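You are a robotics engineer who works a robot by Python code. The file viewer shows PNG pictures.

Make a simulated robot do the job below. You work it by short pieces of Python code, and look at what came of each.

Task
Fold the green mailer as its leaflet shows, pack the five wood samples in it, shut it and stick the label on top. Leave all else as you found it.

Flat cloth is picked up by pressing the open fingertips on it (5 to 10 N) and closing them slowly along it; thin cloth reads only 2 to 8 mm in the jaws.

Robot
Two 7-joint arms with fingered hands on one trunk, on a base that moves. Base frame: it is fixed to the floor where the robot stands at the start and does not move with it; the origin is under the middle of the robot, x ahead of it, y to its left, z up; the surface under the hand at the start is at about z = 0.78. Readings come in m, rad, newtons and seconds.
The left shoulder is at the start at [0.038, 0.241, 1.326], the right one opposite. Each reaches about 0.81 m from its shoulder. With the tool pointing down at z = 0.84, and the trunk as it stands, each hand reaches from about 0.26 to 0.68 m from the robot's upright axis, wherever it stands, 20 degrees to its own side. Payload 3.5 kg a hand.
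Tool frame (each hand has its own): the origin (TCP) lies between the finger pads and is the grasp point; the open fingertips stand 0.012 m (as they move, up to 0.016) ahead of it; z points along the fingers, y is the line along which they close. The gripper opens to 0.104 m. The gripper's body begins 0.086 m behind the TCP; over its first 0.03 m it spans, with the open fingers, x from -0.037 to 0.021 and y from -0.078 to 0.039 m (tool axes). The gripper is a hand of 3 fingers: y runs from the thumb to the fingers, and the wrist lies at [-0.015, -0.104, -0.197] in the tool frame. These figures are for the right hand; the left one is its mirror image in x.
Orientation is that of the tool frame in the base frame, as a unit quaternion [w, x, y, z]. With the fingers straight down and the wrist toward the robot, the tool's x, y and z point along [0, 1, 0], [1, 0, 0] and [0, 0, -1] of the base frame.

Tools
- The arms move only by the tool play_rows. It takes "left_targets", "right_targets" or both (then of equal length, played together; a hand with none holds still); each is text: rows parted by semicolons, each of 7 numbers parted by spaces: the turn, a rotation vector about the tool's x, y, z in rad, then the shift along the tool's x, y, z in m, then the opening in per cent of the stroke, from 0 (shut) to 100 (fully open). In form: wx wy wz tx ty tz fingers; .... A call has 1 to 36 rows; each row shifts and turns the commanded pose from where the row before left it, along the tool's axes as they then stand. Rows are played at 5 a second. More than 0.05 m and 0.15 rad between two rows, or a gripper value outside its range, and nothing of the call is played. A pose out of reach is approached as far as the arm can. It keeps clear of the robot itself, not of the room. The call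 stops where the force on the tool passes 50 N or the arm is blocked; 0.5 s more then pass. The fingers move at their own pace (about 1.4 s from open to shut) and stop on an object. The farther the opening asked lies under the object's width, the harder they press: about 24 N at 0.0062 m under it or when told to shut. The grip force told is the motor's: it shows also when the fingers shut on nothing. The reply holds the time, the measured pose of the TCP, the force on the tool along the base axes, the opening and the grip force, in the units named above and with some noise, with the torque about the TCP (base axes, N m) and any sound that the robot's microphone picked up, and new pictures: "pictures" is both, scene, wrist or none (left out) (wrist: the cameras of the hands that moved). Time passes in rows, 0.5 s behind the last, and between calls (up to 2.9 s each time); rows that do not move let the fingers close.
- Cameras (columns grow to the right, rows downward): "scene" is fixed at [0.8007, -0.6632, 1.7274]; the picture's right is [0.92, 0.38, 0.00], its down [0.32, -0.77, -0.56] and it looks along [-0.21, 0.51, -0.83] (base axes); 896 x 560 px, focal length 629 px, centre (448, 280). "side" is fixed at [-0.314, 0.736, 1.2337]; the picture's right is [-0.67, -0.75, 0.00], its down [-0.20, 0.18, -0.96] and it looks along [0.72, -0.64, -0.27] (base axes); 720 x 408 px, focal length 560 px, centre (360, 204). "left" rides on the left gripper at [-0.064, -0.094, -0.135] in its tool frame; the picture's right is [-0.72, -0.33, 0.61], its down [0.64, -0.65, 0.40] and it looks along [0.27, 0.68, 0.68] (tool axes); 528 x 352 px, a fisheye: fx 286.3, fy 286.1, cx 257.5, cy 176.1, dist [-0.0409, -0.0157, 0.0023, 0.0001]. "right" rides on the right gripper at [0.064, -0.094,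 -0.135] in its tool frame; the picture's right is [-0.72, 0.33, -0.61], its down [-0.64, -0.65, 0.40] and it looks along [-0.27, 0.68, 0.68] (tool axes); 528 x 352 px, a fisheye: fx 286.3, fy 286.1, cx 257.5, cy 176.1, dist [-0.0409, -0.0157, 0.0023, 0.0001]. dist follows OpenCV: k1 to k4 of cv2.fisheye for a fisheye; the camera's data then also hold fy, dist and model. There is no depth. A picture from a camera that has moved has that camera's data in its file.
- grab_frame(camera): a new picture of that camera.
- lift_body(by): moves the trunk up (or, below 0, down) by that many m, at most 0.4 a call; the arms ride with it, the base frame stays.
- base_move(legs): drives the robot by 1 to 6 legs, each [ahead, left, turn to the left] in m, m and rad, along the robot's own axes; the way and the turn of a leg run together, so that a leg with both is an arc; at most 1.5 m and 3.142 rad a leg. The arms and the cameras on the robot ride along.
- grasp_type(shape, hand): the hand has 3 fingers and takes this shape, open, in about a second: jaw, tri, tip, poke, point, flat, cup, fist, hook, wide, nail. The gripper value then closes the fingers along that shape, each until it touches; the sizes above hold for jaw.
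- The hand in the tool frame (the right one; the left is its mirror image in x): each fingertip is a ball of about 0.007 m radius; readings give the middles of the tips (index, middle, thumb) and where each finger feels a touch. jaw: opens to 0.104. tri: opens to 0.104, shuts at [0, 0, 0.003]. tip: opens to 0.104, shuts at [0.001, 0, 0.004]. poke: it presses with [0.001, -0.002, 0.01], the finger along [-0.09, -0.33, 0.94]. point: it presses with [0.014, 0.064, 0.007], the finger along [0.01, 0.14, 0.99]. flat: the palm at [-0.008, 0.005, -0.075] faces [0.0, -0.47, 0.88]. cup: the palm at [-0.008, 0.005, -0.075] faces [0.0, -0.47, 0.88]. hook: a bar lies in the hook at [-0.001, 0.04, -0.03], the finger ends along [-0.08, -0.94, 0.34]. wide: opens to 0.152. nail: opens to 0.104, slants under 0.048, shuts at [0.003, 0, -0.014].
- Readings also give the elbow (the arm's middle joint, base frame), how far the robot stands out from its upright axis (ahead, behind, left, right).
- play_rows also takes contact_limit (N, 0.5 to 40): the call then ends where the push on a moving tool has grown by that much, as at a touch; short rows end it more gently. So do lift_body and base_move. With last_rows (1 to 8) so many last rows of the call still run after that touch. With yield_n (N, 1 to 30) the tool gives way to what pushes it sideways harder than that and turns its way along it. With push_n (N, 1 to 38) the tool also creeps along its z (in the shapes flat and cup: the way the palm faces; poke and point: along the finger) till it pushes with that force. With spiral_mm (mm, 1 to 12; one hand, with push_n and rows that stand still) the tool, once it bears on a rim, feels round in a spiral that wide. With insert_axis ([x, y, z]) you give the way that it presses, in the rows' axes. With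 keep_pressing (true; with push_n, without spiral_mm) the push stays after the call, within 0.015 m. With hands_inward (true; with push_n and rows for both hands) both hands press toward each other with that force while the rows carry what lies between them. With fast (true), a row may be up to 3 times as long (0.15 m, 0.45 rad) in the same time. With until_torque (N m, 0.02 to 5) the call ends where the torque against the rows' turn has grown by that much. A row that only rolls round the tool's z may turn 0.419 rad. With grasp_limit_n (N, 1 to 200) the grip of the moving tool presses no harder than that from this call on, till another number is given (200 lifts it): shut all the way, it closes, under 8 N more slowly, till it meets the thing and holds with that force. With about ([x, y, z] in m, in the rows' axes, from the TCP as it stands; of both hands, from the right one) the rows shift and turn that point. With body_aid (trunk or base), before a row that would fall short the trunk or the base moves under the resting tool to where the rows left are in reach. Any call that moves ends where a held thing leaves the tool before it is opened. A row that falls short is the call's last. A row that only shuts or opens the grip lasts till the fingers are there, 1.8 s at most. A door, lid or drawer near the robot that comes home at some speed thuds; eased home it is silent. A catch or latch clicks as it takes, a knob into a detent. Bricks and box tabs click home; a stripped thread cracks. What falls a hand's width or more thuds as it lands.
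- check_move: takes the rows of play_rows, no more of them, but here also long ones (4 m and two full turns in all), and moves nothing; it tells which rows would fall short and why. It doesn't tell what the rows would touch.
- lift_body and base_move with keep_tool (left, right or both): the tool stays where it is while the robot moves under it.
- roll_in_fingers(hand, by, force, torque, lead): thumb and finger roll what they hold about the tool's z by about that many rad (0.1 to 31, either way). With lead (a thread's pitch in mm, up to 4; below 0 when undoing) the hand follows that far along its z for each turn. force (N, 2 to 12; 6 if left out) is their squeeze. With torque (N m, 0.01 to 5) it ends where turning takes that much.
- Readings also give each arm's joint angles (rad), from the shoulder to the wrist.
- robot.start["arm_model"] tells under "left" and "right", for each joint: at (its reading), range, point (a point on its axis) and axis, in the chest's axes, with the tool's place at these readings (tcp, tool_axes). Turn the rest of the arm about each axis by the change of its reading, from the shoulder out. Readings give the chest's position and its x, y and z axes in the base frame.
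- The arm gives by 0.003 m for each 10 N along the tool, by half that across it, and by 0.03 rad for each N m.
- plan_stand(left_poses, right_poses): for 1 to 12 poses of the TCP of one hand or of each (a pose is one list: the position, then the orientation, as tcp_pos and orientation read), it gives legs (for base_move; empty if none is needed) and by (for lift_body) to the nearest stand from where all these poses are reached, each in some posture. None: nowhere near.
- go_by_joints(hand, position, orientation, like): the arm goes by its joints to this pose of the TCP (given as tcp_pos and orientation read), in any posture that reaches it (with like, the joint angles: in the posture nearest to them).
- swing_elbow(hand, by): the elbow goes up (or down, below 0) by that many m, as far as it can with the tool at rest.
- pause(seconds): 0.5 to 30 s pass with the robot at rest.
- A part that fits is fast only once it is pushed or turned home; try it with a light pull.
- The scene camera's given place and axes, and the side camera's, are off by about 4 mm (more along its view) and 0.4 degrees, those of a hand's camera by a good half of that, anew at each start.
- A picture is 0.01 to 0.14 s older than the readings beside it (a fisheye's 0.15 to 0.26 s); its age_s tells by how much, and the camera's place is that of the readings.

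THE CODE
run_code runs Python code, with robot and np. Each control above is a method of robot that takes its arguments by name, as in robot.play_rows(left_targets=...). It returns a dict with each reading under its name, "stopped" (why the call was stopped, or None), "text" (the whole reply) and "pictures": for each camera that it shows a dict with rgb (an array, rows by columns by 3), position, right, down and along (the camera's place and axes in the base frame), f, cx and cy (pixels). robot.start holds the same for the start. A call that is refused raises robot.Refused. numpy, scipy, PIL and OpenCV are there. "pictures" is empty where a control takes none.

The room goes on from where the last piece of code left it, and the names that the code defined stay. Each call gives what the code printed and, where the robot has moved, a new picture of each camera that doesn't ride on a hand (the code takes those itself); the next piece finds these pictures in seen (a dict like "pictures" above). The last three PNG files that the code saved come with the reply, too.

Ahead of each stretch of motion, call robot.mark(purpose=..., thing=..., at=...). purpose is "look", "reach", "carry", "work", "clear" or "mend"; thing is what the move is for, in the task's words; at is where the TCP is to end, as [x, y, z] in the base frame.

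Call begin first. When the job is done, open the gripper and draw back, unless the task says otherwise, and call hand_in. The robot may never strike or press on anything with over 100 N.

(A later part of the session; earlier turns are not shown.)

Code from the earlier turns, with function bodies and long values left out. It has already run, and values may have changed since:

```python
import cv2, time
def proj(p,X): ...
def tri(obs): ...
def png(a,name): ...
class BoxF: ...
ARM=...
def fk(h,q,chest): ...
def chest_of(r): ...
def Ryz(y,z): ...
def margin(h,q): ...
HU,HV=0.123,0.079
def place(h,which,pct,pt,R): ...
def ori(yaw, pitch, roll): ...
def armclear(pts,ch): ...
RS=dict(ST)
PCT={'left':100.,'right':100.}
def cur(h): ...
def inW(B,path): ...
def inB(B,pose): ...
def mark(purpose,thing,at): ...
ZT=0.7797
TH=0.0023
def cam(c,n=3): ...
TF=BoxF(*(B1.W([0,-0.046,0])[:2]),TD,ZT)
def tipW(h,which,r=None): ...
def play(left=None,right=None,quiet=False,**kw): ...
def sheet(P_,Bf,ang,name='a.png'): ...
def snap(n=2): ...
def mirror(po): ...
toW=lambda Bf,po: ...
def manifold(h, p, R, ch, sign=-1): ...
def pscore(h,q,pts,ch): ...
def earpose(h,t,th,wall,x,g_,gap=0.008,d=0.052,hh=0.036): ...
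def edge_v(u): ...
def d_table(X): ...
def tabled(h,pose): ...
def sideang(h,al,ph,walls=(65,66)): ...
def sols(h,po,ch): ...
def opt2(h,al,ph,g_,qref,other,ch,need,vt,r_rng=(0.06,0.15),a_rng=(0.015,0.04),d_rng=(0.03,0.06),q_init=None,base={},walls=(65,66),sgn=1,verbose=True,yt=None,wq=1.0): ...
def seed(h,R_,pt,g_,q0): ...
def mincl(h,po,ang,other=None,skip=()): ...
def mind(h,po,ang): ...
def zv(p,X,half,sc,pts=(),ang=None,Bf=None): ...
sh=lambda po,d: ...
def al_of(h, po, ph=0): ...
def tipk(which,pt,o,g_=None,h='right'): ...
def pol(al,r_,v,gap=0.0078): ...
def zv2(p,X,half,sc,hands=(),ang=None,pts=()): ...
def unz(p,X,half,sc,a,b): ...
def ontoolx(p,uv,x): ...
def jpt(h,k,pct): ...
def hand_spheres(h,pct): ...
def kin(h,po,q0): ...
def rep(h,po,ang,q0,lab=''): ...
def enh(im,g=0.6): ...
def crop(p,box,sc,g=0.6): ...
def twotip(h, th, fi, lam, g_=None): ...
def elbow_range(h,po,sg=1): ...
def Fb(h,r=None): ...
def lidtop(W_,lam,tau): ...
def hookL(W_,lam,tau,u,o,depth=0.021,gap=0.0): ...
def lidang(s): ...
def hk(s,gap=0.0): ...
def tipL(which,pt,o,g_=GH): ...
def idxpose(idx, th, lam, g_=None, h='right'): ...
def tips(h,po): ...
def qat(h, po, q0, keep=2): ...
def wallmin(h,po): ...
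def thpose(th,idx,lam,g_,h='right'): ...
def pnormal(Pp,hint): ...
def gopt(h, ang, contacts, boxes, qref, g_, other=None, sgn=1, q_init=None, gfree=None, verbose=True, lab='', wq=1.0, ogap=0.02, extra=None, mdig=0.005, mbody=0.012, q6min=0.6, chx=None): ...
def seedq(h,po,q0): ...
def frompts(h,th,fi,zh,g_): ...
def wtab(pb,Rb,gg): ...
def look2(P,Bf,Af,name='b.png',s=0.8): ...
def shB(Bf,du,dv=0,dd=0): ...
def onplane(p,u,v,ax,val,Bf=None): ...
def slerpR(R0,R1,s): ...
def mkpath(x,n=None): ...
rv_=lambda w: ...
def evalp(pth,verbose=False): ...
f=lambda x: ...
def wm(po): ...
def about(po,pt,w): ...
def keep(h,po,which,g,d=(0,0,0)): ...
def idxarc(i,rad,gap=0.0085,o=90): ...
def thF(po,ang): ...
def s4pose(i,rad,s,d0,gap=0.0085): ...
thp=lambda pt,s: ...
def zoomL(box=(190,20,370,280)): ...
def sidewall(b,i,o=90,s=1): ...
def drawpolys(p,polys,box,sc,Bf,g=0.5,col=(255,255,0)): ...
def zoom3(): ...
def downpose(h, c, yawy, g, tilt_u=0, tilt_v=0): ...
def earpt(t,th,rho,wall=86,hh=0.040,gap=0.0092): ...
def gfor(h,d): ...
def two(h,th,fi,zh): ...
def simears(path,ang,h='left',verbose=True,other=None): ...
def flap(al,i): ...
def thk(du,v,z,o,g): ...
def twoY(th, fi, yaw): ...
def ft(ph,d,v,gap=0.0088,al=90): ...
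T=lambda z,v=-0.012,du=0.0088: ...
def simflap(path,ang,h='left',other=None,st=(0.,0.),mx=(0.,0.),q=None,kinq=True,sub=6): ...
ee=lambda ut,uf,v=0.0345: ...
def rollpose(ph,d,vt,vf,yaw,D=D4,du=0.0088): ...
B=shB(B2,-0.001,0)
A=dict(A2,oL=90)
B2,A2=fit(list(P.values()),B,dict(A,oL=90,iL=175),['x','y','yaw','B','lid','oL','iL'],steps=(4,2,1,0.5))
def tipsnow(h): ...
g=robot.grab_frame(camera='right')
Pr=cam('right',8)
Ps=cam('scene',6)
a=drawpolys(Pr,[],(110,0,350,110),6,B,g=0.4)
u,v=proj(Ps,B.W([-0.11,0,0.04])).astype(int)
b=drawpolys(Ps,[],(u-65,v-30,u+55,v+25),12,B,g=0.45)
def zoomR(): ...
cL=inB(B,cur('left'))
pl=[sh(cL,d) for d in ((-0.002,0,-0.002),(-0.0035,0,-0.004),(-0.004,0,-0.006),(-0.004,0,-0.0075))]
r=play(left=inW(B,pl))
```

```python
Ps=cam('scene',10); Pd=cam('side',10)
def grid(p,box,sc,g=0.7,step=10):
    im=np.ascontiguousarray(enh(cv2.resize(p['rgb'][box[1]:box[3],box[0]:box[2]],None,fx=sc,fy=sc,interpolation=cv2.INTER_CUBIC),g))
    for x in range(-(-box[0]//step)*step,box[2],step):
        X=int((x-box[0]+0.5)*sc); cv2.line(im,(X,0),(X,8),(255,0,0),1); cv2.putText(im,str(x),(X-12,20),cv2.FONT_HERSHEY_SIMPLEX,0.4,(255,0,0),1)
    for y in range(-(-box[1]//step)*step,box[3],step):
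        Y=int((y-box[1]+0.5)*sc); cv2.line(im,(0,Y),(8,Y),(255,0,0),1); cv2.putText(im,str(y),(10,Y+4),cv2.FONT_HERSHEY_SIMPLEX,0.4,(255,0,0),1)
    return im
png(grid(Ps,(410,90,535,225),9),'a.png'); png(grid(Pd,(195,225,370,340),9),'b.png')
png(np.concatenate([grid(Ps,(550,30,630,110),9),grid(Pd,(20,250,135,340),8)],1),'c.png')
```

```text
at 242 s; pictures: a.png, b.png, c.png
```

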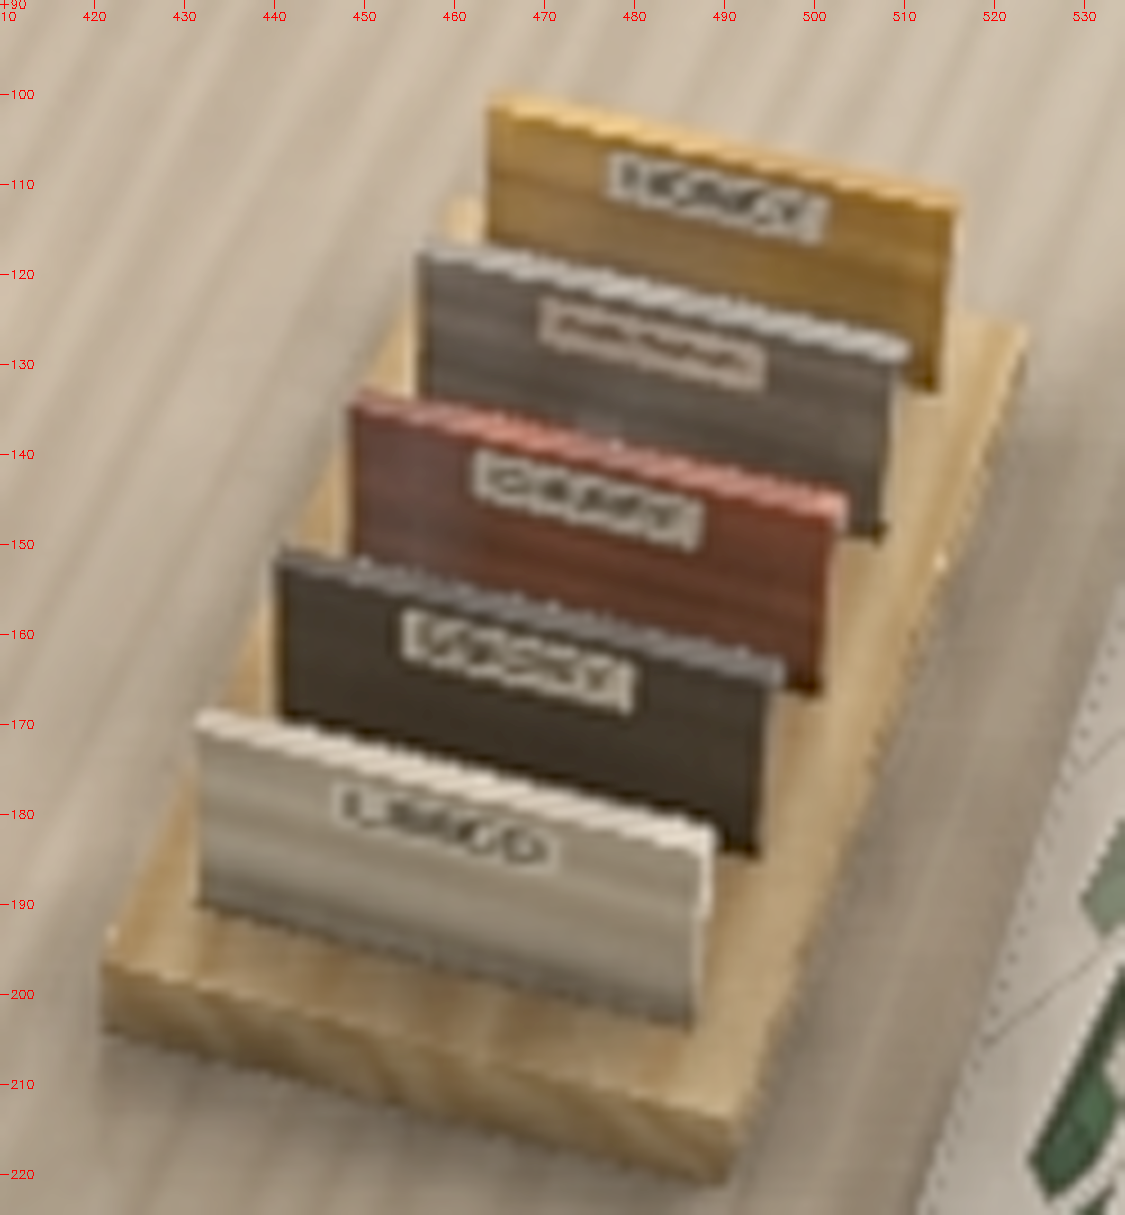

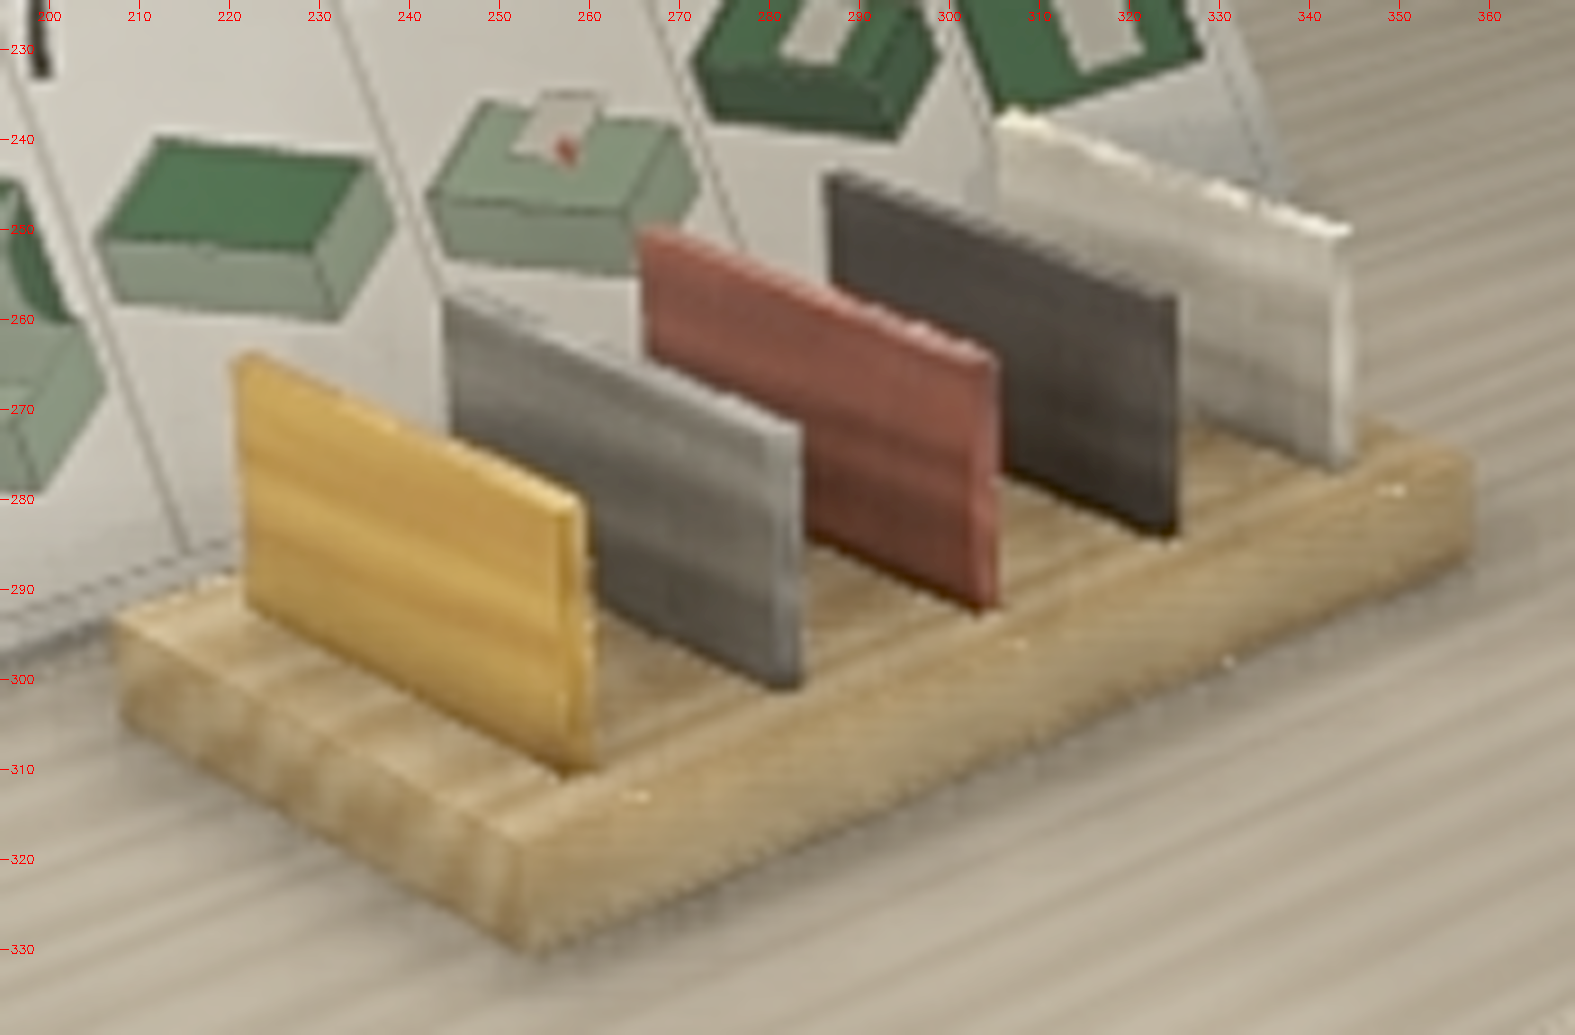

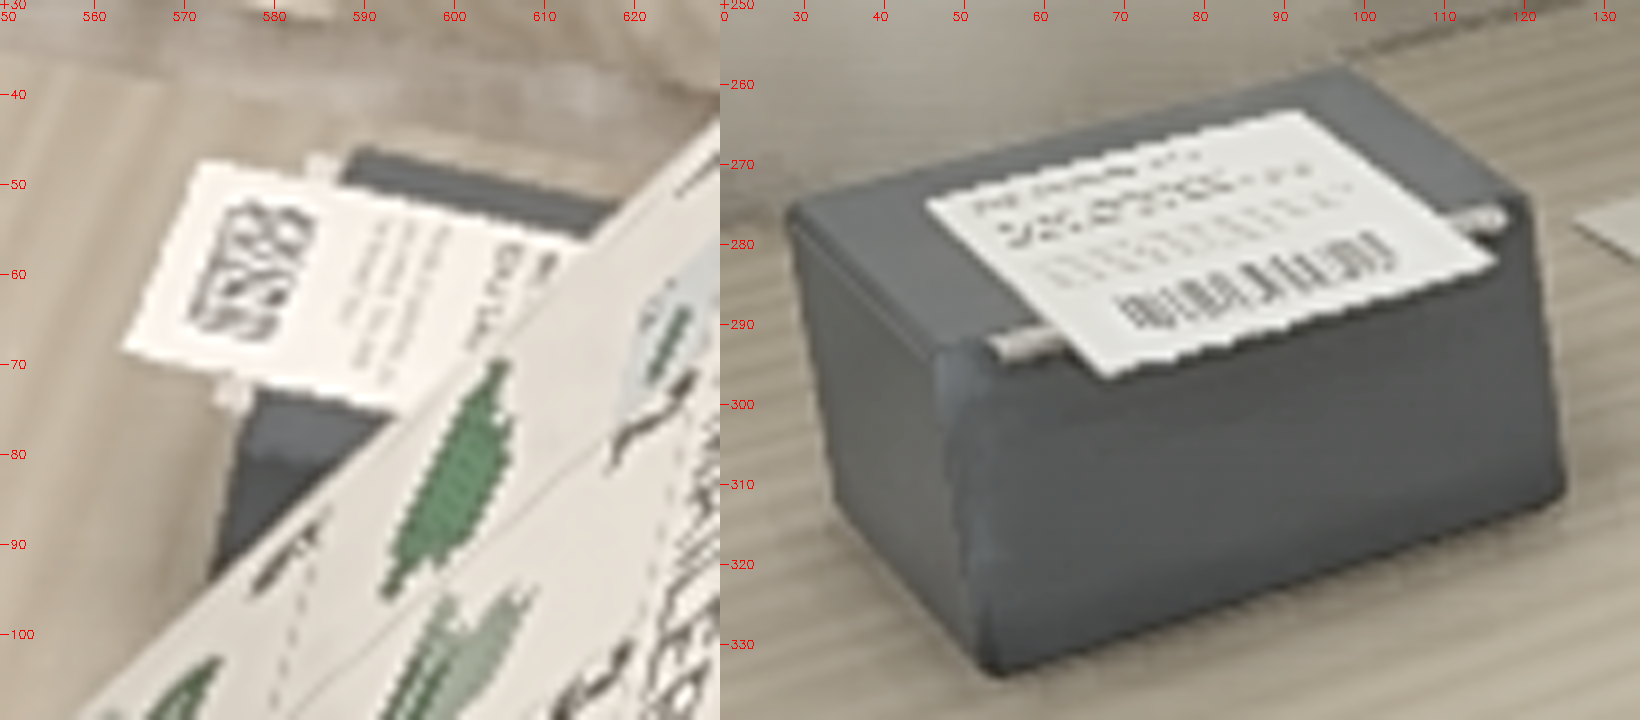

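```python
def T2(a,b):
    o=tri([(Ps,*a),(Pd,*b)]); return o
S_obs={'white':((431.9,168.9),(343.6,250.4),(488.4,182.3),(306.5,237.3)),'black':((440.6,151.2),(324.3,257.1),(496.2,163.6),(287.4,243.9)),
'red':((448.9,133.7),(304.2,264.5),(503.2,145.6),(266.9,250.3)),'grey':((456.5,117.3),(282.1,272.1),(510.1,128.2),(245.1,256.9)),'yellow':((464.2,100.4),(258.1,280.3),(515.8,111.5),(221.6,264.2))}
for k,(a,b,c,d) in S_obs.items(): print(k,T2(a,b),T2(c,d))
print('rack',T2((420.8,195.9),(358.1,275.8)),T2((459.7,111.4),(252.3,317.8)),T2((523.7,125.9),(207.5,293.6)))
print('label',T2((571.7,47.3),(67.6,296.8)),T2((563.1,68.2),(116.6,282.0)))
```

```text
white (array([0.4597, 0.0873, 0.8571]), [array([-0.1,  0. ]), array([-0.1, -0.1])]) (array([0.5688, 0.0954, 0.8576]), [array([-0.3,  0.2]), array([-0.3, -0.1])])
black (array([0.457 , 0.1364, 0.8567]), [array([ 0.1, -0. ]), array([ 0.1, -0. ])]) (array([0.5655, 0.1456, 0.8564]), [array([-0.5,  0.3]), array([-0.5, -0.3])])
red (array([0.4533, 0.1859, 0.8565]), [array([-0.1,  0.1]), array([-0.2, -0.1])]) (array([0.5619, 0.1956, 0.8561]), [array([-0.3,  0.2]), array([-0.4, -0.2])])
grey (array([0.4499, 0.2353, 0.8563]), [array([ 0.1, -0.1]), array([0.1, 0. ])]) (array([0.5585, 0.2455, 0.8564]), [array([-0.3,  0.2]), array([-0.4, -0.2])])
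yellow (array([0.446 , 0.2864, 0.857 ]), [array([ 0., -0.]), array([ 0., -0.])]) (array([0.5536, 0.296 , 0.8563]), [array([ 0., -0.]), array([ 0., -0.])])
rack (array([0.446 , 0.0622, 0.8017]), [array([-0.,  0.]), array([-0.1, -0. ])]) (array([0.428 , 0.3109, 0.8025]), [array([ 0.4, -0.3]), array([0.5, 0.2])]) (array([0.5676, 0.321 , 0.8015]), [array([-0.,  0.]), array([-0., -0.])])
label (array([0.5992, 0.5413, 0.8528]), [array([ 0.1, -0.1]), array([0.2, 0.1])]) (array([0.6025, 0.4641, 0.8544]), [array([ 0.1, -0.2]), array([0.2, 0.1])])
at 242 s; pictures: none, as the robot has not moved
```

```python
SH=np.radians(4.9); SX=np.array([np.cos(SH),np.sin(SH),0]); SY=np.array([-np.sin(SH),np.cos(SH),0]); UP=np.array([0,0,1.])
SC={'white':(0.5143,0.0913),'black':(0.5112,0.141),'red':(0.5076,0.1907),'grey':(0.5042,0.2404),'yellow':(0.4998,0.2912)}; STOP=0.8565
ch=chest_of(RS); bx,by,bh=RS['robot x, y, heading']; print(bx,by,bh,ch[0])
Rz=lambda a:rv_(np.array([0,0,a]))
CH0=(Rz(-bh)@(ch[0]-[bx,by,0]),Rz(-bh)@ch[1])
def chest_at(x,y,deg,dz=0): R_=Rz(np.radians(deg)); return (R_@CH0[0]+[x,y,dz],R_@CH0[1])
print([np.round(np.linalg.norm(a-b),3) for a,b in zip(fk('left',RS['left_joint angles'],ch)[2][[1,3]],fk('left',RS['left_joint angles'],ch)[2][[3,5]])], fk('left',RS['left_joint angles'],ch)[2][1])
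def pickpose(k,lean,depth=0.014,along=0.0,g=17):
    z=np.sin(np.radians(lean))*SX-np.cos(np.radians(lean))*UP; R_=Ryz(-SY,z); c=np.array([*SC[k],STOP-depth])+along*SX
    return (c-R_@[0,0,0.003],R_,g)
def bestW(h,po,c_,lab='',signs=(-1,1)):
    out=[]
    for sg in signs:
        m=manifold(h,po[0],po[1],c_,sg)
        if not m: out.append('%+d none'%sg); continue
        q,pts=max(m,key=lambda t:pscore(h,*t,c_)); out.append('%+d %s m%.2f b%.2f'%(sg,q.round(1),margin(h,q).min(),armclear(pts,c_)))
    print(lab,' | '.join(out))
def relpose(Bf,lean,tilt,u=0.008,z=0.05):
    R0=Ryz(np.array([1.,0,0]),np.array([0,np.sin(np.radians(lean)),-np.cos(np.radians(lean))])); return toW(Bf,(np.array([u,0,z]),rv_(np.radians([0,-tilt,0]))@R0,6))
for st,Bt in [((-0.02,-0.04,0),BoxF(0.47,-0.15,5,ZT)),((-0.02,-0.04,0),BoxF(0.47,-0.15,15,ZT))]:
    c_=chest_at(*st); print('stand',st,Bt.deg)
    for lean in (15,30):
        for k in ('white','yellow'): bestW('left',pickpose(k,lean),c_,'pick %s lean %d'%(k,lean))
        bestW('left',relpose(Bt,lean,30),c_,'release lean %d'%lean)
    bestW('left',toW(Bt,inB(B,cur('left'))),c_,'wall pinch')
```

```text
-0.0829 -0.2723 0.103 [-0.04   -0.2682  1.2153]
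[np.float64(0.303), np.float64(0.28)] [-0.045  -0.0269  1.2128]
stand (-0.02, -0.04, 0) 5
pick white lean 15 -1 [ 0.9  0.6 -0.9  1.5  1.3 -1.  -1. ] m0.98 b0.21 | +1 [ 1.4  0.7 -1.8  1.5 -1.4  0.6  2.2] m0.77 b0.24
pick yellow lean 15 -1 [ 0.7  0.9 -0.7  1.4  1.6 -1.1 -1.5] m0.86 b0.27 | +1 [ 1.1  1.1 -1.4  1.4 -1.1  0.9  1.6] m1.13 b0.29
release lean 15 -1 [ 0.7  0.2 -1.   1.3  1.3 -0.5 -1.1] m0.56 b0.10 | +1 [ 0.7  0.2 -1.   1.3 -1.8  0.5  2. ] m0.58 b0.10
pick white lean 30 -1 [ 0.8  0.7 -1.   1.7  1.  -0.8 -0.9] m0.79 b0.20 | +1 [ 1.8  0.5 -2.5  1.7  2.7  0.2 -1.7] m0.07 b0.22
pick yellow lean 30 -1 [ 0.6  1.1 -0.7  1.6  1.7 -0.8 -1.6] m0.93 b0.28 | +1 [ 1.   1.2 -1.3  1.6 -1.2  0.6  1.4] m0.93 b0.29
release lean 30 -1 [ 1.3  0.2 -2.   1.5 -0.9 -0.4  1.8] m0.55 b0.15 | +1 [ 0.6  0.2 -1.   1.5 -2.3  0.3  2.3] m0.55 b0.08
wall pinch -1 [ 0.9  0.3 -1.   1.4  1.3 -1.  -0.9] m0.75 b0.16 | +1 [ 1.3  0.4 -1.8  1.4 -1.3  0.5  2.3] m0.75 b0.20
stand (-0.02, -0.04, 0) 15
pick white lean 15 -1 [ 0.9  0.6 -0.9  1.5  1.3 -1.  -1. ] m0.98 b0.21 | +1 [ 1.4  0.7 -1.8  1.5 -1.4  0.6  2.2] m0.77 b0.24
pick yellow lean 15 -1 [ 0.7  0.9 -0.7  1.4  1.6 -1.1 -1.5] m0.86 b0.27 | +1 [ 1.1  1.1 -1.4  1.4 -1.1  0.9  1.6] m1.13 b0.29
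release lean 15 -1 [ 0.6  0.2 -1.   1.4  0.9 -0.5 -0.7] m0.56 b0.09 | +1 [ 1.3  0.2 -2.   1.4  2.3  0.3 -1.2] m0.51 b0.16
pick white lean 30 -1 [ 0.8  0.7 -1.   1.7  1.  -0.8 -0.9] m0.79 b0.20 | +1 [ 1.8  0.5 -2.5  1.7  2.7  0.2 -1.7] m0.07 b0.22
pick yellow lean 30 -1 [ 0.6  1.1 -0.7  1.6  1.7 -0.8 -1.6] m0.93 b0.28 | +1 [ 1.   1.2 -1.3  1.6 -1.2  0.6  1.4] m0.93 b0.29
release lean 30 -1 [ 1.1  0.2 -1.8  1.5 -0.6 -0.5  1.2] m0.65 b0.12 | +1 [ 1.3  0.2 -2.1  1.5  2.5  0.7 -1.5] m0.34 b0.13
wall pinch -1 [ 0.8  0.4 -1.   1.6  1.1 -0.9 -0.5] m0.80 b0.15 | +1 [ 0.7  0.4 -1.   1.6 -2.1  1.   2.6] m0.41 b0.15
at 242 s; pictures: none, as the robot has not moved
```

```python
import inspect
A['iL']=180
P=snap()
print(P.keys())
png(P['scene']['rgb'],'s.png'); png(P['side']['rgb'],'d.png')
sheet(P,B,A)
```

```text
dict_keys(['left', 'right', 'scene', 'side'])
at 242 s; pictures: s.png, d.png, a.png
```

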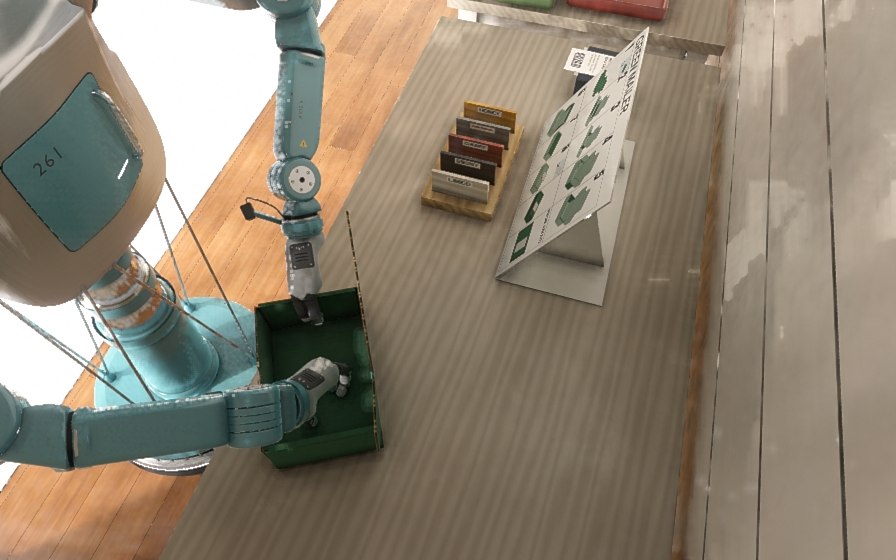

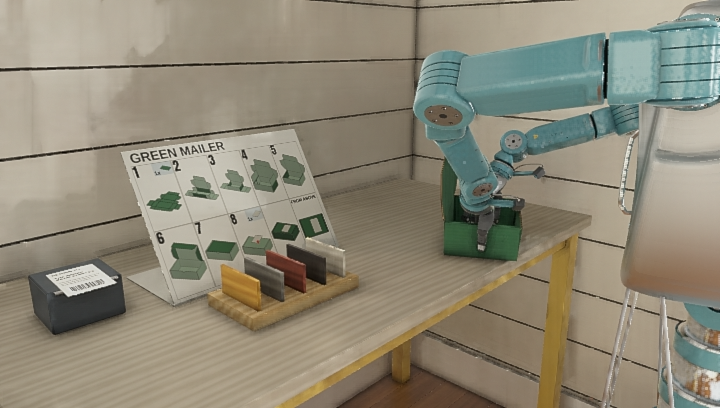

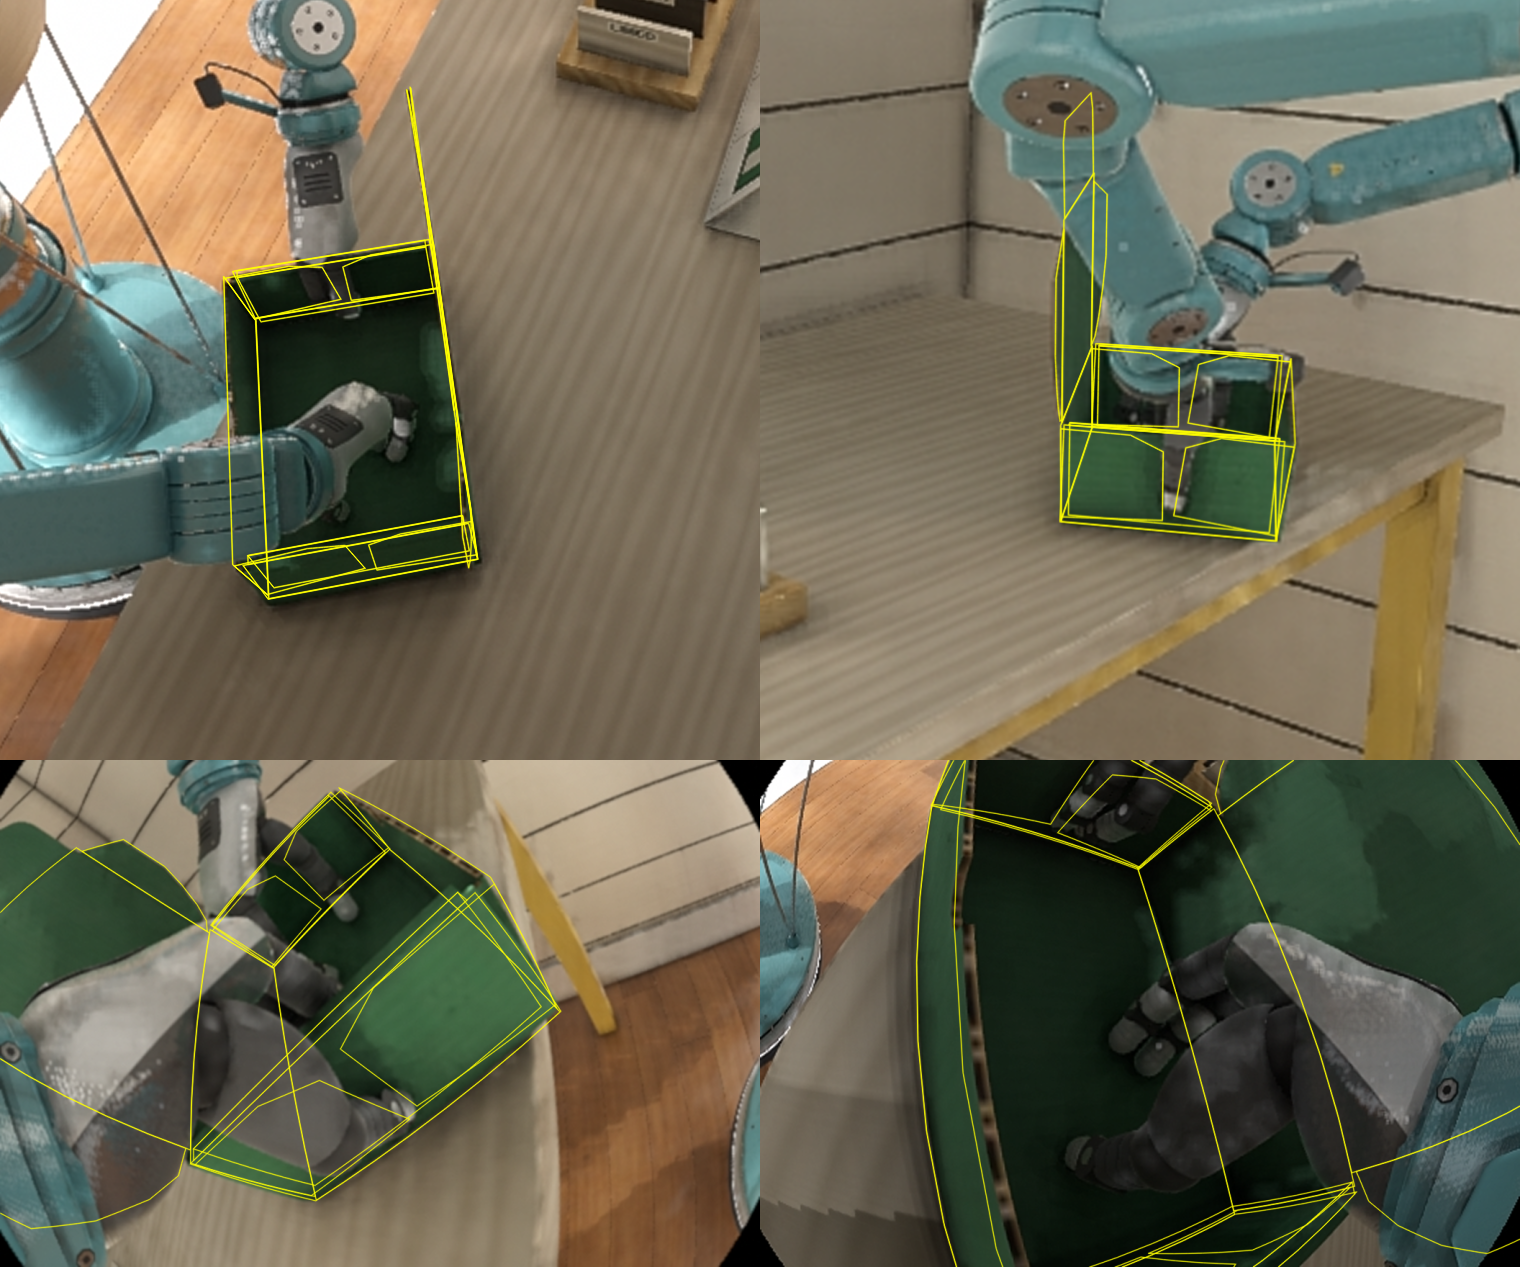

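```python
for g in (0,17,30,50,70,100):
    print(g,{k:jpt('right',k,g).round(4).tolist() for k in ('iP','iD','idx','mP','mD','mid','tm','tI','th')})
    for a,b in (('iP','iD'),('iD','idx'),('tI','th')):
        d=jpt('right',b,g)-jpt('right',a,g); print('    ',a,b,'angle from z toward y %.0f len %.3f'%(np.degrees(np.arctan2(d[1],d[2])),np.linalg.norm(d)),end='')
    print()
print(ARM['left']['rng'],ARM['right']['rng'])
print(CH0, ch, TH,HU,HV)
print(TF)
```

```text
0 {'iP': [0.012, 0.0281, -0.0394], 'iD': [0.009, 0.0198, -0.0135], 'idx': [0.006, 0.007, 0.004], 'mP': [-0.011, 0.0389, -0.0371], 'mD': [-0.011, 0.0236, -0.0122], 'mid': [-0.011, 0.007, 0.004], 'tm': [0.005, -0.0332, -0.0526], 'tI': [0.004, -0.0222, -0.0207], 'th': [-0.0001, -0.0083, 0.0032]}
     iP iD angle from z toward y -18 len 0.027     iD idx angle from z toward y -36 len 0.022     tI th angle from z toward y 30 len 0.028
17 {'iP': [0.0125, 0.0365, -0.0387], 'iD': [0.0095, 0.0319, -0.011], 'idx': [0.0061, 0.0197, 0.0036], 'mP': [-0.0105, 0.0467, -0.0368], 'mD': [-0.0103, 0.035, -0.0093], 'mid': [-0.011, 0.0199, 0.0041], 'tm': [0.005, -0.0393, -0.0543], 'tI': [0.0045, -0.0333, -0.0203], 'th': [-0.0005, -0.0215, 0.0034]}
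     iP iD angle from z toward y -10 len 0.028     iD idx angle from z toward y -40 len 0.019     tI th angle from z toward y 27 len 0.027
30 {'iP': [0.0129, 0.0405, -0.0389], 'iD': [0.0099, 0.0389, -0.0109], 'idx': [0.0061, 0.0294, 0.0033], 'mP': [-0.0101, 0.0515, -0.0376], 'mD': [-0.0097, 0.043, -0.0093], 'mid': [-0.011, 0.0298, 0.0041], 'tm': [0.005, -0.0426, -0.0549], 'tI': [0.0049, -0.0403, -0.0204], 'th': [-0.0005, -0.0311, 0.0033]}
     iP iD angle from z toward y -3 len 0.028     iD idx angle from z toward y -34 len 0.018     tI th angle from z toward y 21 len 0.026
50 {'iP': [0.0135, 0.0454, -0.0395], 'iD': [0.0105, 0.0488, -0.0115], 'idx': [0.0062, 0.0443, 0.0029], 'mP': [-0.0095, 0.0585, -0.0394], 'mD': [-0.0088, 0.055, -0.0102], 'mid': [-0.011, 0.045, 0.0042], 'tm': [0.005, -0.047, -0.0555], 'tI': [0.0055, -0.0506, -0.0207], 'th': [-0.0005, -0.0459, 0.003]}
     iP iD angle from z toward y 7 len 0.028     iD idx angle from z toward y -18 len 0.016     tI th angle from z toward y 11 len 0.025
70 {'iP': [0.0139, 0.046, -0.0419], 'iD': [0.011, 0.055, -0.0162], 'idx': [0.0063, 0.0592, 0.0017], 'mP': [-0.0089, 0.0636, -0.0437], 'mD': [-0.008, 0.0656, -0.0159], 'mid': [-0.011, 0.0602, 0.0035], 'tm': [0.005, -0.0483, -0.0545], 'tI': [0.0061, -0.0577, -0.0219], 'th': [-0.0001, -0.06, 0.0014]}
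     iP iD angle from z toward y 19 len 0.027     iD idx angle from z toward y 13 len 0.019     tI th angle from z toward y -6 len 0.024
100 {'iP': [0.012, 0.0641, -0.0514], 'iD': [0.01, 0.0768, -0.0285], 'idx': [0.0056, 0.082, -0.0135], 'mP': [-0.007, 0.0759, -0.0551], 'mD': [-0.008, 0.0836, -0.0282], 'mid': [-0.011, 0.082, -0.0116], 'tm': [0.005, -0.0502, -0.0526], 'tI': [0.008, -0.0672, -0.0267], 'th': [0.0008, -0.0833, -0.0138]}
     iP iD angle from z toward y 29 len 0.026     iD idx angle from z toward y 19 len 0.016     tI th angle from z toward y -51 len 0.022
[[-1.1519  2.9671]
 [-0.4014  2.5656]
 [-2.5656  2.5656]
 [ 0.0349  2.5133]
 [-2.8623  2.8623]
 [-2.0071  2.0071]
 [-3.002   3.002 ]] [[-1.1519  2.9671]
 [-0.4014  2.5656]
 [-2.5656  2.5656]
 [ 0.0349  2.5133]
 [-2.8623  2.8623]
 [-2.0071  2.0071]
 [-3.002   3.002 ]]
(array([ 0.0431, -0.0003,  1.2153]), array([[ 0.9932, -0.0003,  0.1164],
       [ 0.0002,  1.    ,  0.0007],
       [-0.1164, -0.0007,  0.9932]])) (array([-0.04  , -0.2682,  1.2153]), array([[ 0.9879, -0.1031,  0.1157],
       [ 0.1023,  0.9947,  0.0127],
       [-0.1164, -0.0007,  0.9932]])) 0.0023 0.123 0.079
<BoxF object at 0x7f20e862a550>
at 242 s; pictures: none, as the robot has not moved
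```

```python
def tp(h,which,g,pt,R): return (place(h,which,g,pt,R),R,g)
def survey(st,bx):
    c_=chest_at(*st); Bf=BoxF(*bx,ZT); print('stand',st,'box',bx)
    Rp=[('tuck0',tp('right','idx',100,[0.02,0.10,0.311],ori(0,22,0))),('tuck90',tp('right','idx',100,[0.02,0.03,0.242],ori(0,25,0))),('tuck125',tp('right','idx',100,[0.02,0.033,0.205],ori(0,45,0))),
        ('wing0',tp('right','idx',30,[0.183,0.09,0.165],ori(-30,50,0))),('wing95',tp('right','idx',30,[0.118,0.025,0.18],ori(-30,50,0))),('lid50',tp('right','idx',30,[0.118,-0.03,0.115],ori(-30,50,0))),
        ('tuckin',tp('right','th',70,[0.0,-0.095,0.14],ori(0,95,0))),('shut',tp('right','th',70,[0.0,-0.085,0.09],ori(0,90,0)))]
    for n,po in Rp: bestW('right',toW(Bf,po),c_,'  R '+n)
    for n,po in Rp[3:6]: bestW('left',toW(Bf,mirror(po)),c_,'  L '+n)
    bestW('left',relpose(Bf,15,30),c_,'  L rel')
survey((-0.02,-0.04,0),(0.47,-0.17,0))
survey((-0.02,-0.04,0),(0.47,-0.17,10))
```

```text
stand (-0.02, -0.04, 0) box (0.47, -0.17, 0)
  R tuck0 -1 [ 0.3  0.4 -0.6  2.  -1.2 -0.6  1.4] m0.56 b0.09 | +1 [ 0.3  0.4 -0.6  2.   1.9  0.7 -1.7] m0.56 b0.10
  R tuck90 -1 [ 0.7  0.8 -1.5  2.  -1.2 -1.4  1.8] m0.50 b0.07 | +1 [ 0.8  0.8 -1.6  2.   2.   1.4 -1.3] m0.50 b0.07
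  R tuck125 -1 [ 1.   0.8 -1.7  2.2 -0.7 -1.5  1.8] m0.30 b0.06 | +1 [ 1.3  0.7 -2.1  2.2  2.6  1.7 -1.2] m0.30 b0.06
  R wing0 -1 [ 0.2  0.8 -0.   1.7  1.7 -0.6 -0.9] m0.86 b0.24 | +1 [ 0.2  0.8 -0.1  1.7 -1.4  0.5  2.2] m0.79 b0.25
  R wing95 -1 [-0.   0.7  0.1  2.   1.2 -0.5 -0.5] m0.46 b0.21 | +1 [ 1.4  1.4 -2.   2.   1.9  0.4 -0.6] m0.46 b0.24
  R lid50 -1 [-0.2  0.2  0.4  2.   1.3 -0.9 -1.1] m0.48 b0.10 | +1 [ 1.1  1.4 -2.   2.   1.7  0.6 -0.6] m0.48 b0.21
  R tuckin -1 [ 1.8  0.6 -2.1  2.1  0.8 -1.2  1.7] m0.39 b0.14 | +1 none
  R shut -1 [ 1.7  0.6 -2.1  2.1  0.6 -1.2  1.9] m0.44 b0.14 | +1 none
  L wing0 -1 [ 0.4  0.4 -0.6  1.9  0.2 -0.6  0.4] m0.63 b0.13 | +1 [ 1.6  0.6 -2.2  1.9  2.6  0.9 -0.9] m0.28 b0.18
  L wing95 -1 [ 1.2  0.6 -1.7  2.1 -0.4 -1.   1.6] m0.43 b0.10 | +1 [ 1.4  0.6 -2.   2.1  2.7  1.1 -1.3] m0.12 b0.10
  L lid50 -1 [ 0.8  0.6 -1.6  2.1 -0.7 -1.   1.6] m0.44 b0.06 | +1 [ 0.8  0.6 -1.6  2.1  2.5  1.  -1.6] m0.39 b0.06
  L rel -1 [ 0.8  0.1 -1.1  1.2  1.6 -0.5 -1.3] m0.53 b0.11 | +1 [ 0.8  0.1 -1.1  1.2 -1.6  0.5  1.9] m0.52 b0.10
stand (-0.02, -0.04, 0) box (0.47, -0.17, 10)
  R tuck0 -1 [ 0.3  0.5 -0.6  1.9 -1.2 -0.5  1.6] m0.57 b0.12 | +1 [ 0.3  0.5 -0.7  1.9  2.   0.6 -1.5] m0.57 b0.12
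  R tuck90 -1 [ 0.1  0.6 -0.7  2.  -1.5 -0.7  1.8] m0.51 b0.09 | +1 [ 0.1  0.6 -0.6  2.   1.6  0.6 -1.3] m0.51 b0.09
  R tuck125 -1 [ 1.2  0.9 -2.   2.2 -0.7 -1.3  2. ] m0.30 b0.08 | +1 [ 1.3  0.8 -2.1  2.2  2.5  1.4 -1.1] m0.30 b0.08
  R wing0 -1 [ 0.5  0.8 -0.3  1.4  2.1 -0.7 -1.3] m0.79 b0.25 | +1 [ 0.6  1.  -0.7  1.4 -0.7  0.5  1.7] m1.14 b0.27
  R wing95 -1 [ 0.1  0.8 -0.   1.8  1.6 -0.6 -0.9] m0.67 b0.23 | +1 [ 0.1  0.8 -0.1  1.8 -1.4  0.5  2.3] m0.67 b0.24
  R lid50 -1 [-0.1  0.6  0.1  1.8  1.8 -0.7 -1.2] m0.67 b0.21 | +1 [-0.1  0.8 -0.   1.8 -1.2  0.5  1.9] m0.67 b0.23
  R tuckin -1 [ 1.9  0.7 -2.1  2.1  0.8 -1.   1.6] m0.38 b0.14 | +1 none
  R shut -1 [ 1.6  0.7 -2.   2.1  0.6 -1.1  1.6] m0.43 b0.14 | +1 none
  L wing0 -1 [ 1.1  0.8 -1.6  2.1 -0.4 -1.   1.6] m0.45 b0.12 | +1 [ 1.2  0.7 -1.8  2.1  2.7  1.  -1.4] m0.17 b0.12
  L wing95 -1 [ 1.   0.5 -1.6  2.2 -0.4 -1.3  1.5] m0.36 b0.06 | +1 [ 0.8  0.5 -1.4  2.2  2.7  1.2 -1.8] m0.20 b0.06
  L lid50 -1 [ 0.8  0.5 -1.7  2.1 -0.7 -1.3  1.6] m0.42 b0.01 | +1 [ 0.8  0.5 -1.6  2.1  2.4  1.3 -1.6] m0.42 b0.01
  L rel -1 [ 0.7  0.1 -1.   1.3  1.1 -0.5 -0.9] m0.52 b0.09 | +1 [ 1.4  0.1 -2.1  1.3  2.   0.3 -0.9] m0.51 b0.16
at 242 s; pictures: none, as the robot has not moved
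```

```python
LN=(np.array([0.5992,0.5413,0.853])+np.array([0.6025,0.4641,0.854]))/2
def survey2(st,bx):
    c_=chest_at(*st); Bf=BoxF(*bx,ZT); print('stand',st,'box',bx)
    Rp=[('tuck0',tp('right','idx',100,[0.02,0.10,0.311],ori(0,22,0))),('tuck125',tp('right','idx',100,[0.02,0.033,0.205],ori(0,45,0))),
        ('wing0',tp('right','idx',30,[0.183,0.09,0.165],ori(-30,55,0))),('wing95',tp('right','idx',30,[0.118,0.025,0.18],ori(-30,55,0))),('lid50',tp('right','idx',30,[0.118,-0.03,0.115],ori(-30,55,0))),
        ('tuckin',tp('right','th',70,[0.0,-0.095,0.14],ori(0,95,0)))]
    for n,po in Rp: bestW('right',toW(Bf,po),c_,'  R '+n,(-1,))
    for n,po in Rp[2:5]: bestW('left',toW(Bf,mirror(po)),c_,'  L '+n,(-1,))
    for ln in (5,15): bestW('left',relpose(Bf,ln,30),c_,'  L rel %d'%ln,(-1,))
    for k in (0,4):
        for ln in (5,15): bestW('left',pickpose(k,ln),c_,'  L pick %d %d'%(k,ln),(-1,))
    L0=BoxF(LN[0],LN[1],2.4,ZT); bestW('left',toW(L0,(np.array([0,0.012,0.074]),ori(0,35,0),0)),c_,'  L label')
survey2((-0.03,-0.07,0),(0.48,-0.185,3))
survey2((-0.01,-0.06,-4),(0.485,-0.185,0))
```

```text
stand (-0.03, -0.07, 0) box (0.48, -0.185, 3)
  R tuck0 -1 [ 0.3  0.3 -0.5  1.9 -1.2 -0.5  1.4] m0.64 b0.09
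  R tuck125 -1 [ 1.   0.8 -1.7  2.1 -0.6 -1.4  1.8] m0.36 b0.08
  R wing0 -1 [ 0.4  0.8 -0.3  1.6  1.6 -0.6 -0.8] m0.96 b0.25
  R wing95 -1 [ 0.2  0.9 -0.2  2.   1.2 -0.5 -0.3] m0.54 b0.23
  R lid50 -1 [-0.1  0.6  0.1  2.   1.3 -0.6 -0.7] m0.52 b0.19
  R tuckin -1 [ 1.8  0.6 -2.   2.   0.9 -1.2  1.6] m0.48 b0.15
  L wing0 -1 [ 0.5  0.5 -0.6  1.9  0.2 -0.7  0.4] m0.62 b0.14
  L wing95 -1 [ 1.3  0.6 -1.7  2.1 -0.2 -1.   1.6] m0.42 b0.11
  L lid50 -1 [ 1.   0.6 -1.7  2.1 -0.5 -1.1  1.6] m0.42 b0.07
  L rel 5 -1 [ 0.9  0.1 -1.2  1.   1.9 -0.7 -1.4] m0.50 b0.12
  L rel 15 -1 [ 0.8  0.1 -1.1  1.2  1.6 -0.5 -1.3] m0.54 b0.11
Traceback (most recent call last):
  File "code213", line 14, in <module>
    survey2((-0.03,-0.07,0),(0.48,-0.185,3))
    ~~~~~~~^^^^^^^^^^^^^^^^^^^^^^^^^^^^^^^^^
  File "code213", line 12, in survey2
    for ln in (5,15): bestW('left',pickpose(k,ln),c_,'  L pick %d %d'%(k,ln),(-1,))
                                   ~~~~~~~~^^^^^^
  File "code206", line 10, in pickpose
    z=np.sin(np.radians(lean))*SX-np.cos(np.radians(lean))*UP; R_=Ryz(-SY,z); c=np.array([*SC[k],STOP-depth])+along*SX
                                                                                           ~~^^^
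KeyError: 0
at 242 s; pictures: none, as the robot has not moved
```

```python
print(SC); KS=list(SC.keys())
def survey2(st,bx):
    c_=chest_at(*st); Bf=BoxF(*bx,ZT); print('stand',st,'box',bx)
    Rp=[('tuck0',tp('right','idx',100,[0.02,0.10,0.311],ori(0,22,0))),('tuck125',tp('right','idx',100,[0.02,0.033,0.205],ori(0,45,0))),
        ('wing0',tp('right','idx',30,[0.183,0.09,0.165],ori(-30,55,0))),('wing95',tp('right','idx',30,[0.118,0.025,0.18],ori(-30,55,0))),('lid50',tp('right','idx',30,[0.118,-0.03,0.115],ori(-30,55,0))),
        ('tuckin',tp('right','th',70,[0.0,-0.095,0.14],ori(0,95,0)))]
    for n,po in Rp: bestW('right',toW(Bf,po),c_,'  R '+n,(-1,))
    for n,po in Rp[2:5]: bestW('left',toW(Bf,mirror(po)),c_,'  L '+n,(-1,))
    for ln in (5,15): bestW('left',relpose(Bf,ln,30),c_,'  L rel %d'%ln,(-1,))
    for k in (KS[0],KS[4]):
        for ln in (5,15): bestW('left',pickpose(k,ln),c_,'  L pick %s %d'%(k,ln),(-1,))
    L0=BoxF(LN[0],LN[1],2.4,ZT); bestW('left',toW(L0,(np.array([0,0.012,0.074]),ori(0,35,0),0)),c_,'  L label')
survey2((-0.03,-0.07,0),(0.48,-0.185,3))
survey2((-0.01,-0.06,-4),(0.485,-0.185,0))
```

```text
{'white': (0.5143, 0.0913), 'black': (0.5112, 0.141), 'red': (0.5076, 0.1907), 'grey': (0.5042, 0.2404), 'yellow': (0.4998, 0.2912)}
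stand (-0.03, -0.07, 0) box (0.48, -0.185, 3)
  R tuck0 -1 [ 0.3  0.3 -0.5  1.9 -1.2 -0.5  1.4] m0.64 b0.09
  R tuck125 -1 [ 1.   0.8 -1.7  2.1 -0.6 -1.4  1.8] m0.36 b0.08
  R wing0 -1 [ 0.4  0.8 -0.3  1.6  1.6 -0.6 -0.8] m0.96 b0.25
  R wing95 -1 [ 0.2  0.9 -0.2  2.   1.2 -0.5 -0.3] m0.54 b0.23
  R lid50 -1 [-0.1  0.6  0.1  2.   1.3 -0.6 -0.7] m0.52 b0.19
  R tuckin -1 [ 1.8  0.6 -2.   2.   0.9 -1.2  1.6] m0.48 b0.15
  L wing0 -1 [ 0.5  0.5 -0.6  1.9  0.2 -0.7  0.4] m0.62 b0.14
  L wing95 -1 [ 1.3  0.6 -1.7  2.1 -0.2 -1.   1.6] m0.42 b0.11
  L lid50 -1 [ 1.   0.6 -1.7  2.1 -0.5 -1.1  1.6] m0.42 b0.07
  L rel 5 -1 [ 0.9  0.1 -1.2  1.   1.9 -0.7 -1.4] m0.50 b0.12
  L rel 15 -1 [ 0.8  0.1 -1.1  1.2  1.6 -0.5 -1.3] m0.54 b0.11
  L pick white 5 -1 [ 1.   0.5 -0.9  1.3  1.4 -1.2 -1.1] m0.79 b0.21
  L pick white 15 -1 [ 0.9  0.6 -0.9  1.5  1.3 -1.  -1.1] m0.96 b0.22
  L pick yellow 5 -1 [ 0.9  0.8 -0.7  1.   1.6 -1.4 -1.6] m0.59 b0.25
  L pick yellow 15 -1 [ 0.8  0.9 -0.7  1.2  1.7 -1.2 -1.6] m0.80 b0.26
  L label -1 none | +1 none
stand (-0.01, -0.06, -4) box (0.485, -0.185, 0)
  R tuck0 -1 [ 0.4  0.3 -0.7  1.9 -1.2 -0.7  1.5] m0.64 b0.09
  R tuck125 -1 [ 1.1  0.7 -1.8  2.1 -0.6 -1.5  1.8] m0.37 b0.06
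  R wing0 -1 [ 0.4  0.9 -0.4  1.6  1.6 -0.5 -0.7] m0.90 b0.25
  R wing95 -1 [ 0.2  0.8 -0.2  2.   1.1 -0.6 -0.3] m0.50 b0.21
  R lid50 -1 [-0.1  0.6  0.   2.   1.2 -0.6 -0.7] m0.48 b0.17
  R tuckin -1 [ 1.8  0.5 -2.   2.   0.9 -1.2  1.7] m0.48 b0.14
  L wing0 -1 [ 0.4  0.5 -0.6  2.   0.3 -0.7  0.4] m0.56 b0.15
  L wing95 -1 [ 1.2  0.7 -1.7  2.2 -0.2 -1.   1.6] m0.35 b0.10
  L lid50 -1 [ 0.9  0.7 -1.7  2.2 -0.5 -1.1  1.6] m0.36 b0.06
  L rel 5 -1 [ 0.9  0.2 -1.   1.1  1.8 -0.7 -1.3] m0.58 b0.12
  L rel 15 -1 [ 0.7  0.2 -1.   1.3  1.5 -0.6 -1.2] m0.60 b0.11
  L pick white 5 -1 [ 0.9  0.7 -0.8  1.5  1.4 -1.2 -1. ] m0.83 b0.23
  L pick white 15 -1 [ 0.8  0.8 -0.9  1.7  1.3 -1.  -0.9] m0.86 b0.23
  L pick yellow 5 -1 [ 0.7  1.  -0.6  1.3  1.7 -1.3 -1.5] m0.68 b0.27
  L pick yellow 15 -1 [ 0.6  1.1 -0.6  1.4  1.8 -1.1 -1.5] m0.91 b0.29
  L label -1 [ 0.5  0.5  0.6  0.6  2.1 -0.8 -2.1] m0.59 b0.20 | +1 [ 0.5  0.9 -0.5  0.6  0.5  0.7  0.6] m0.59 b0.25
at 242 s; pictures: none, as the robot has not moved
```

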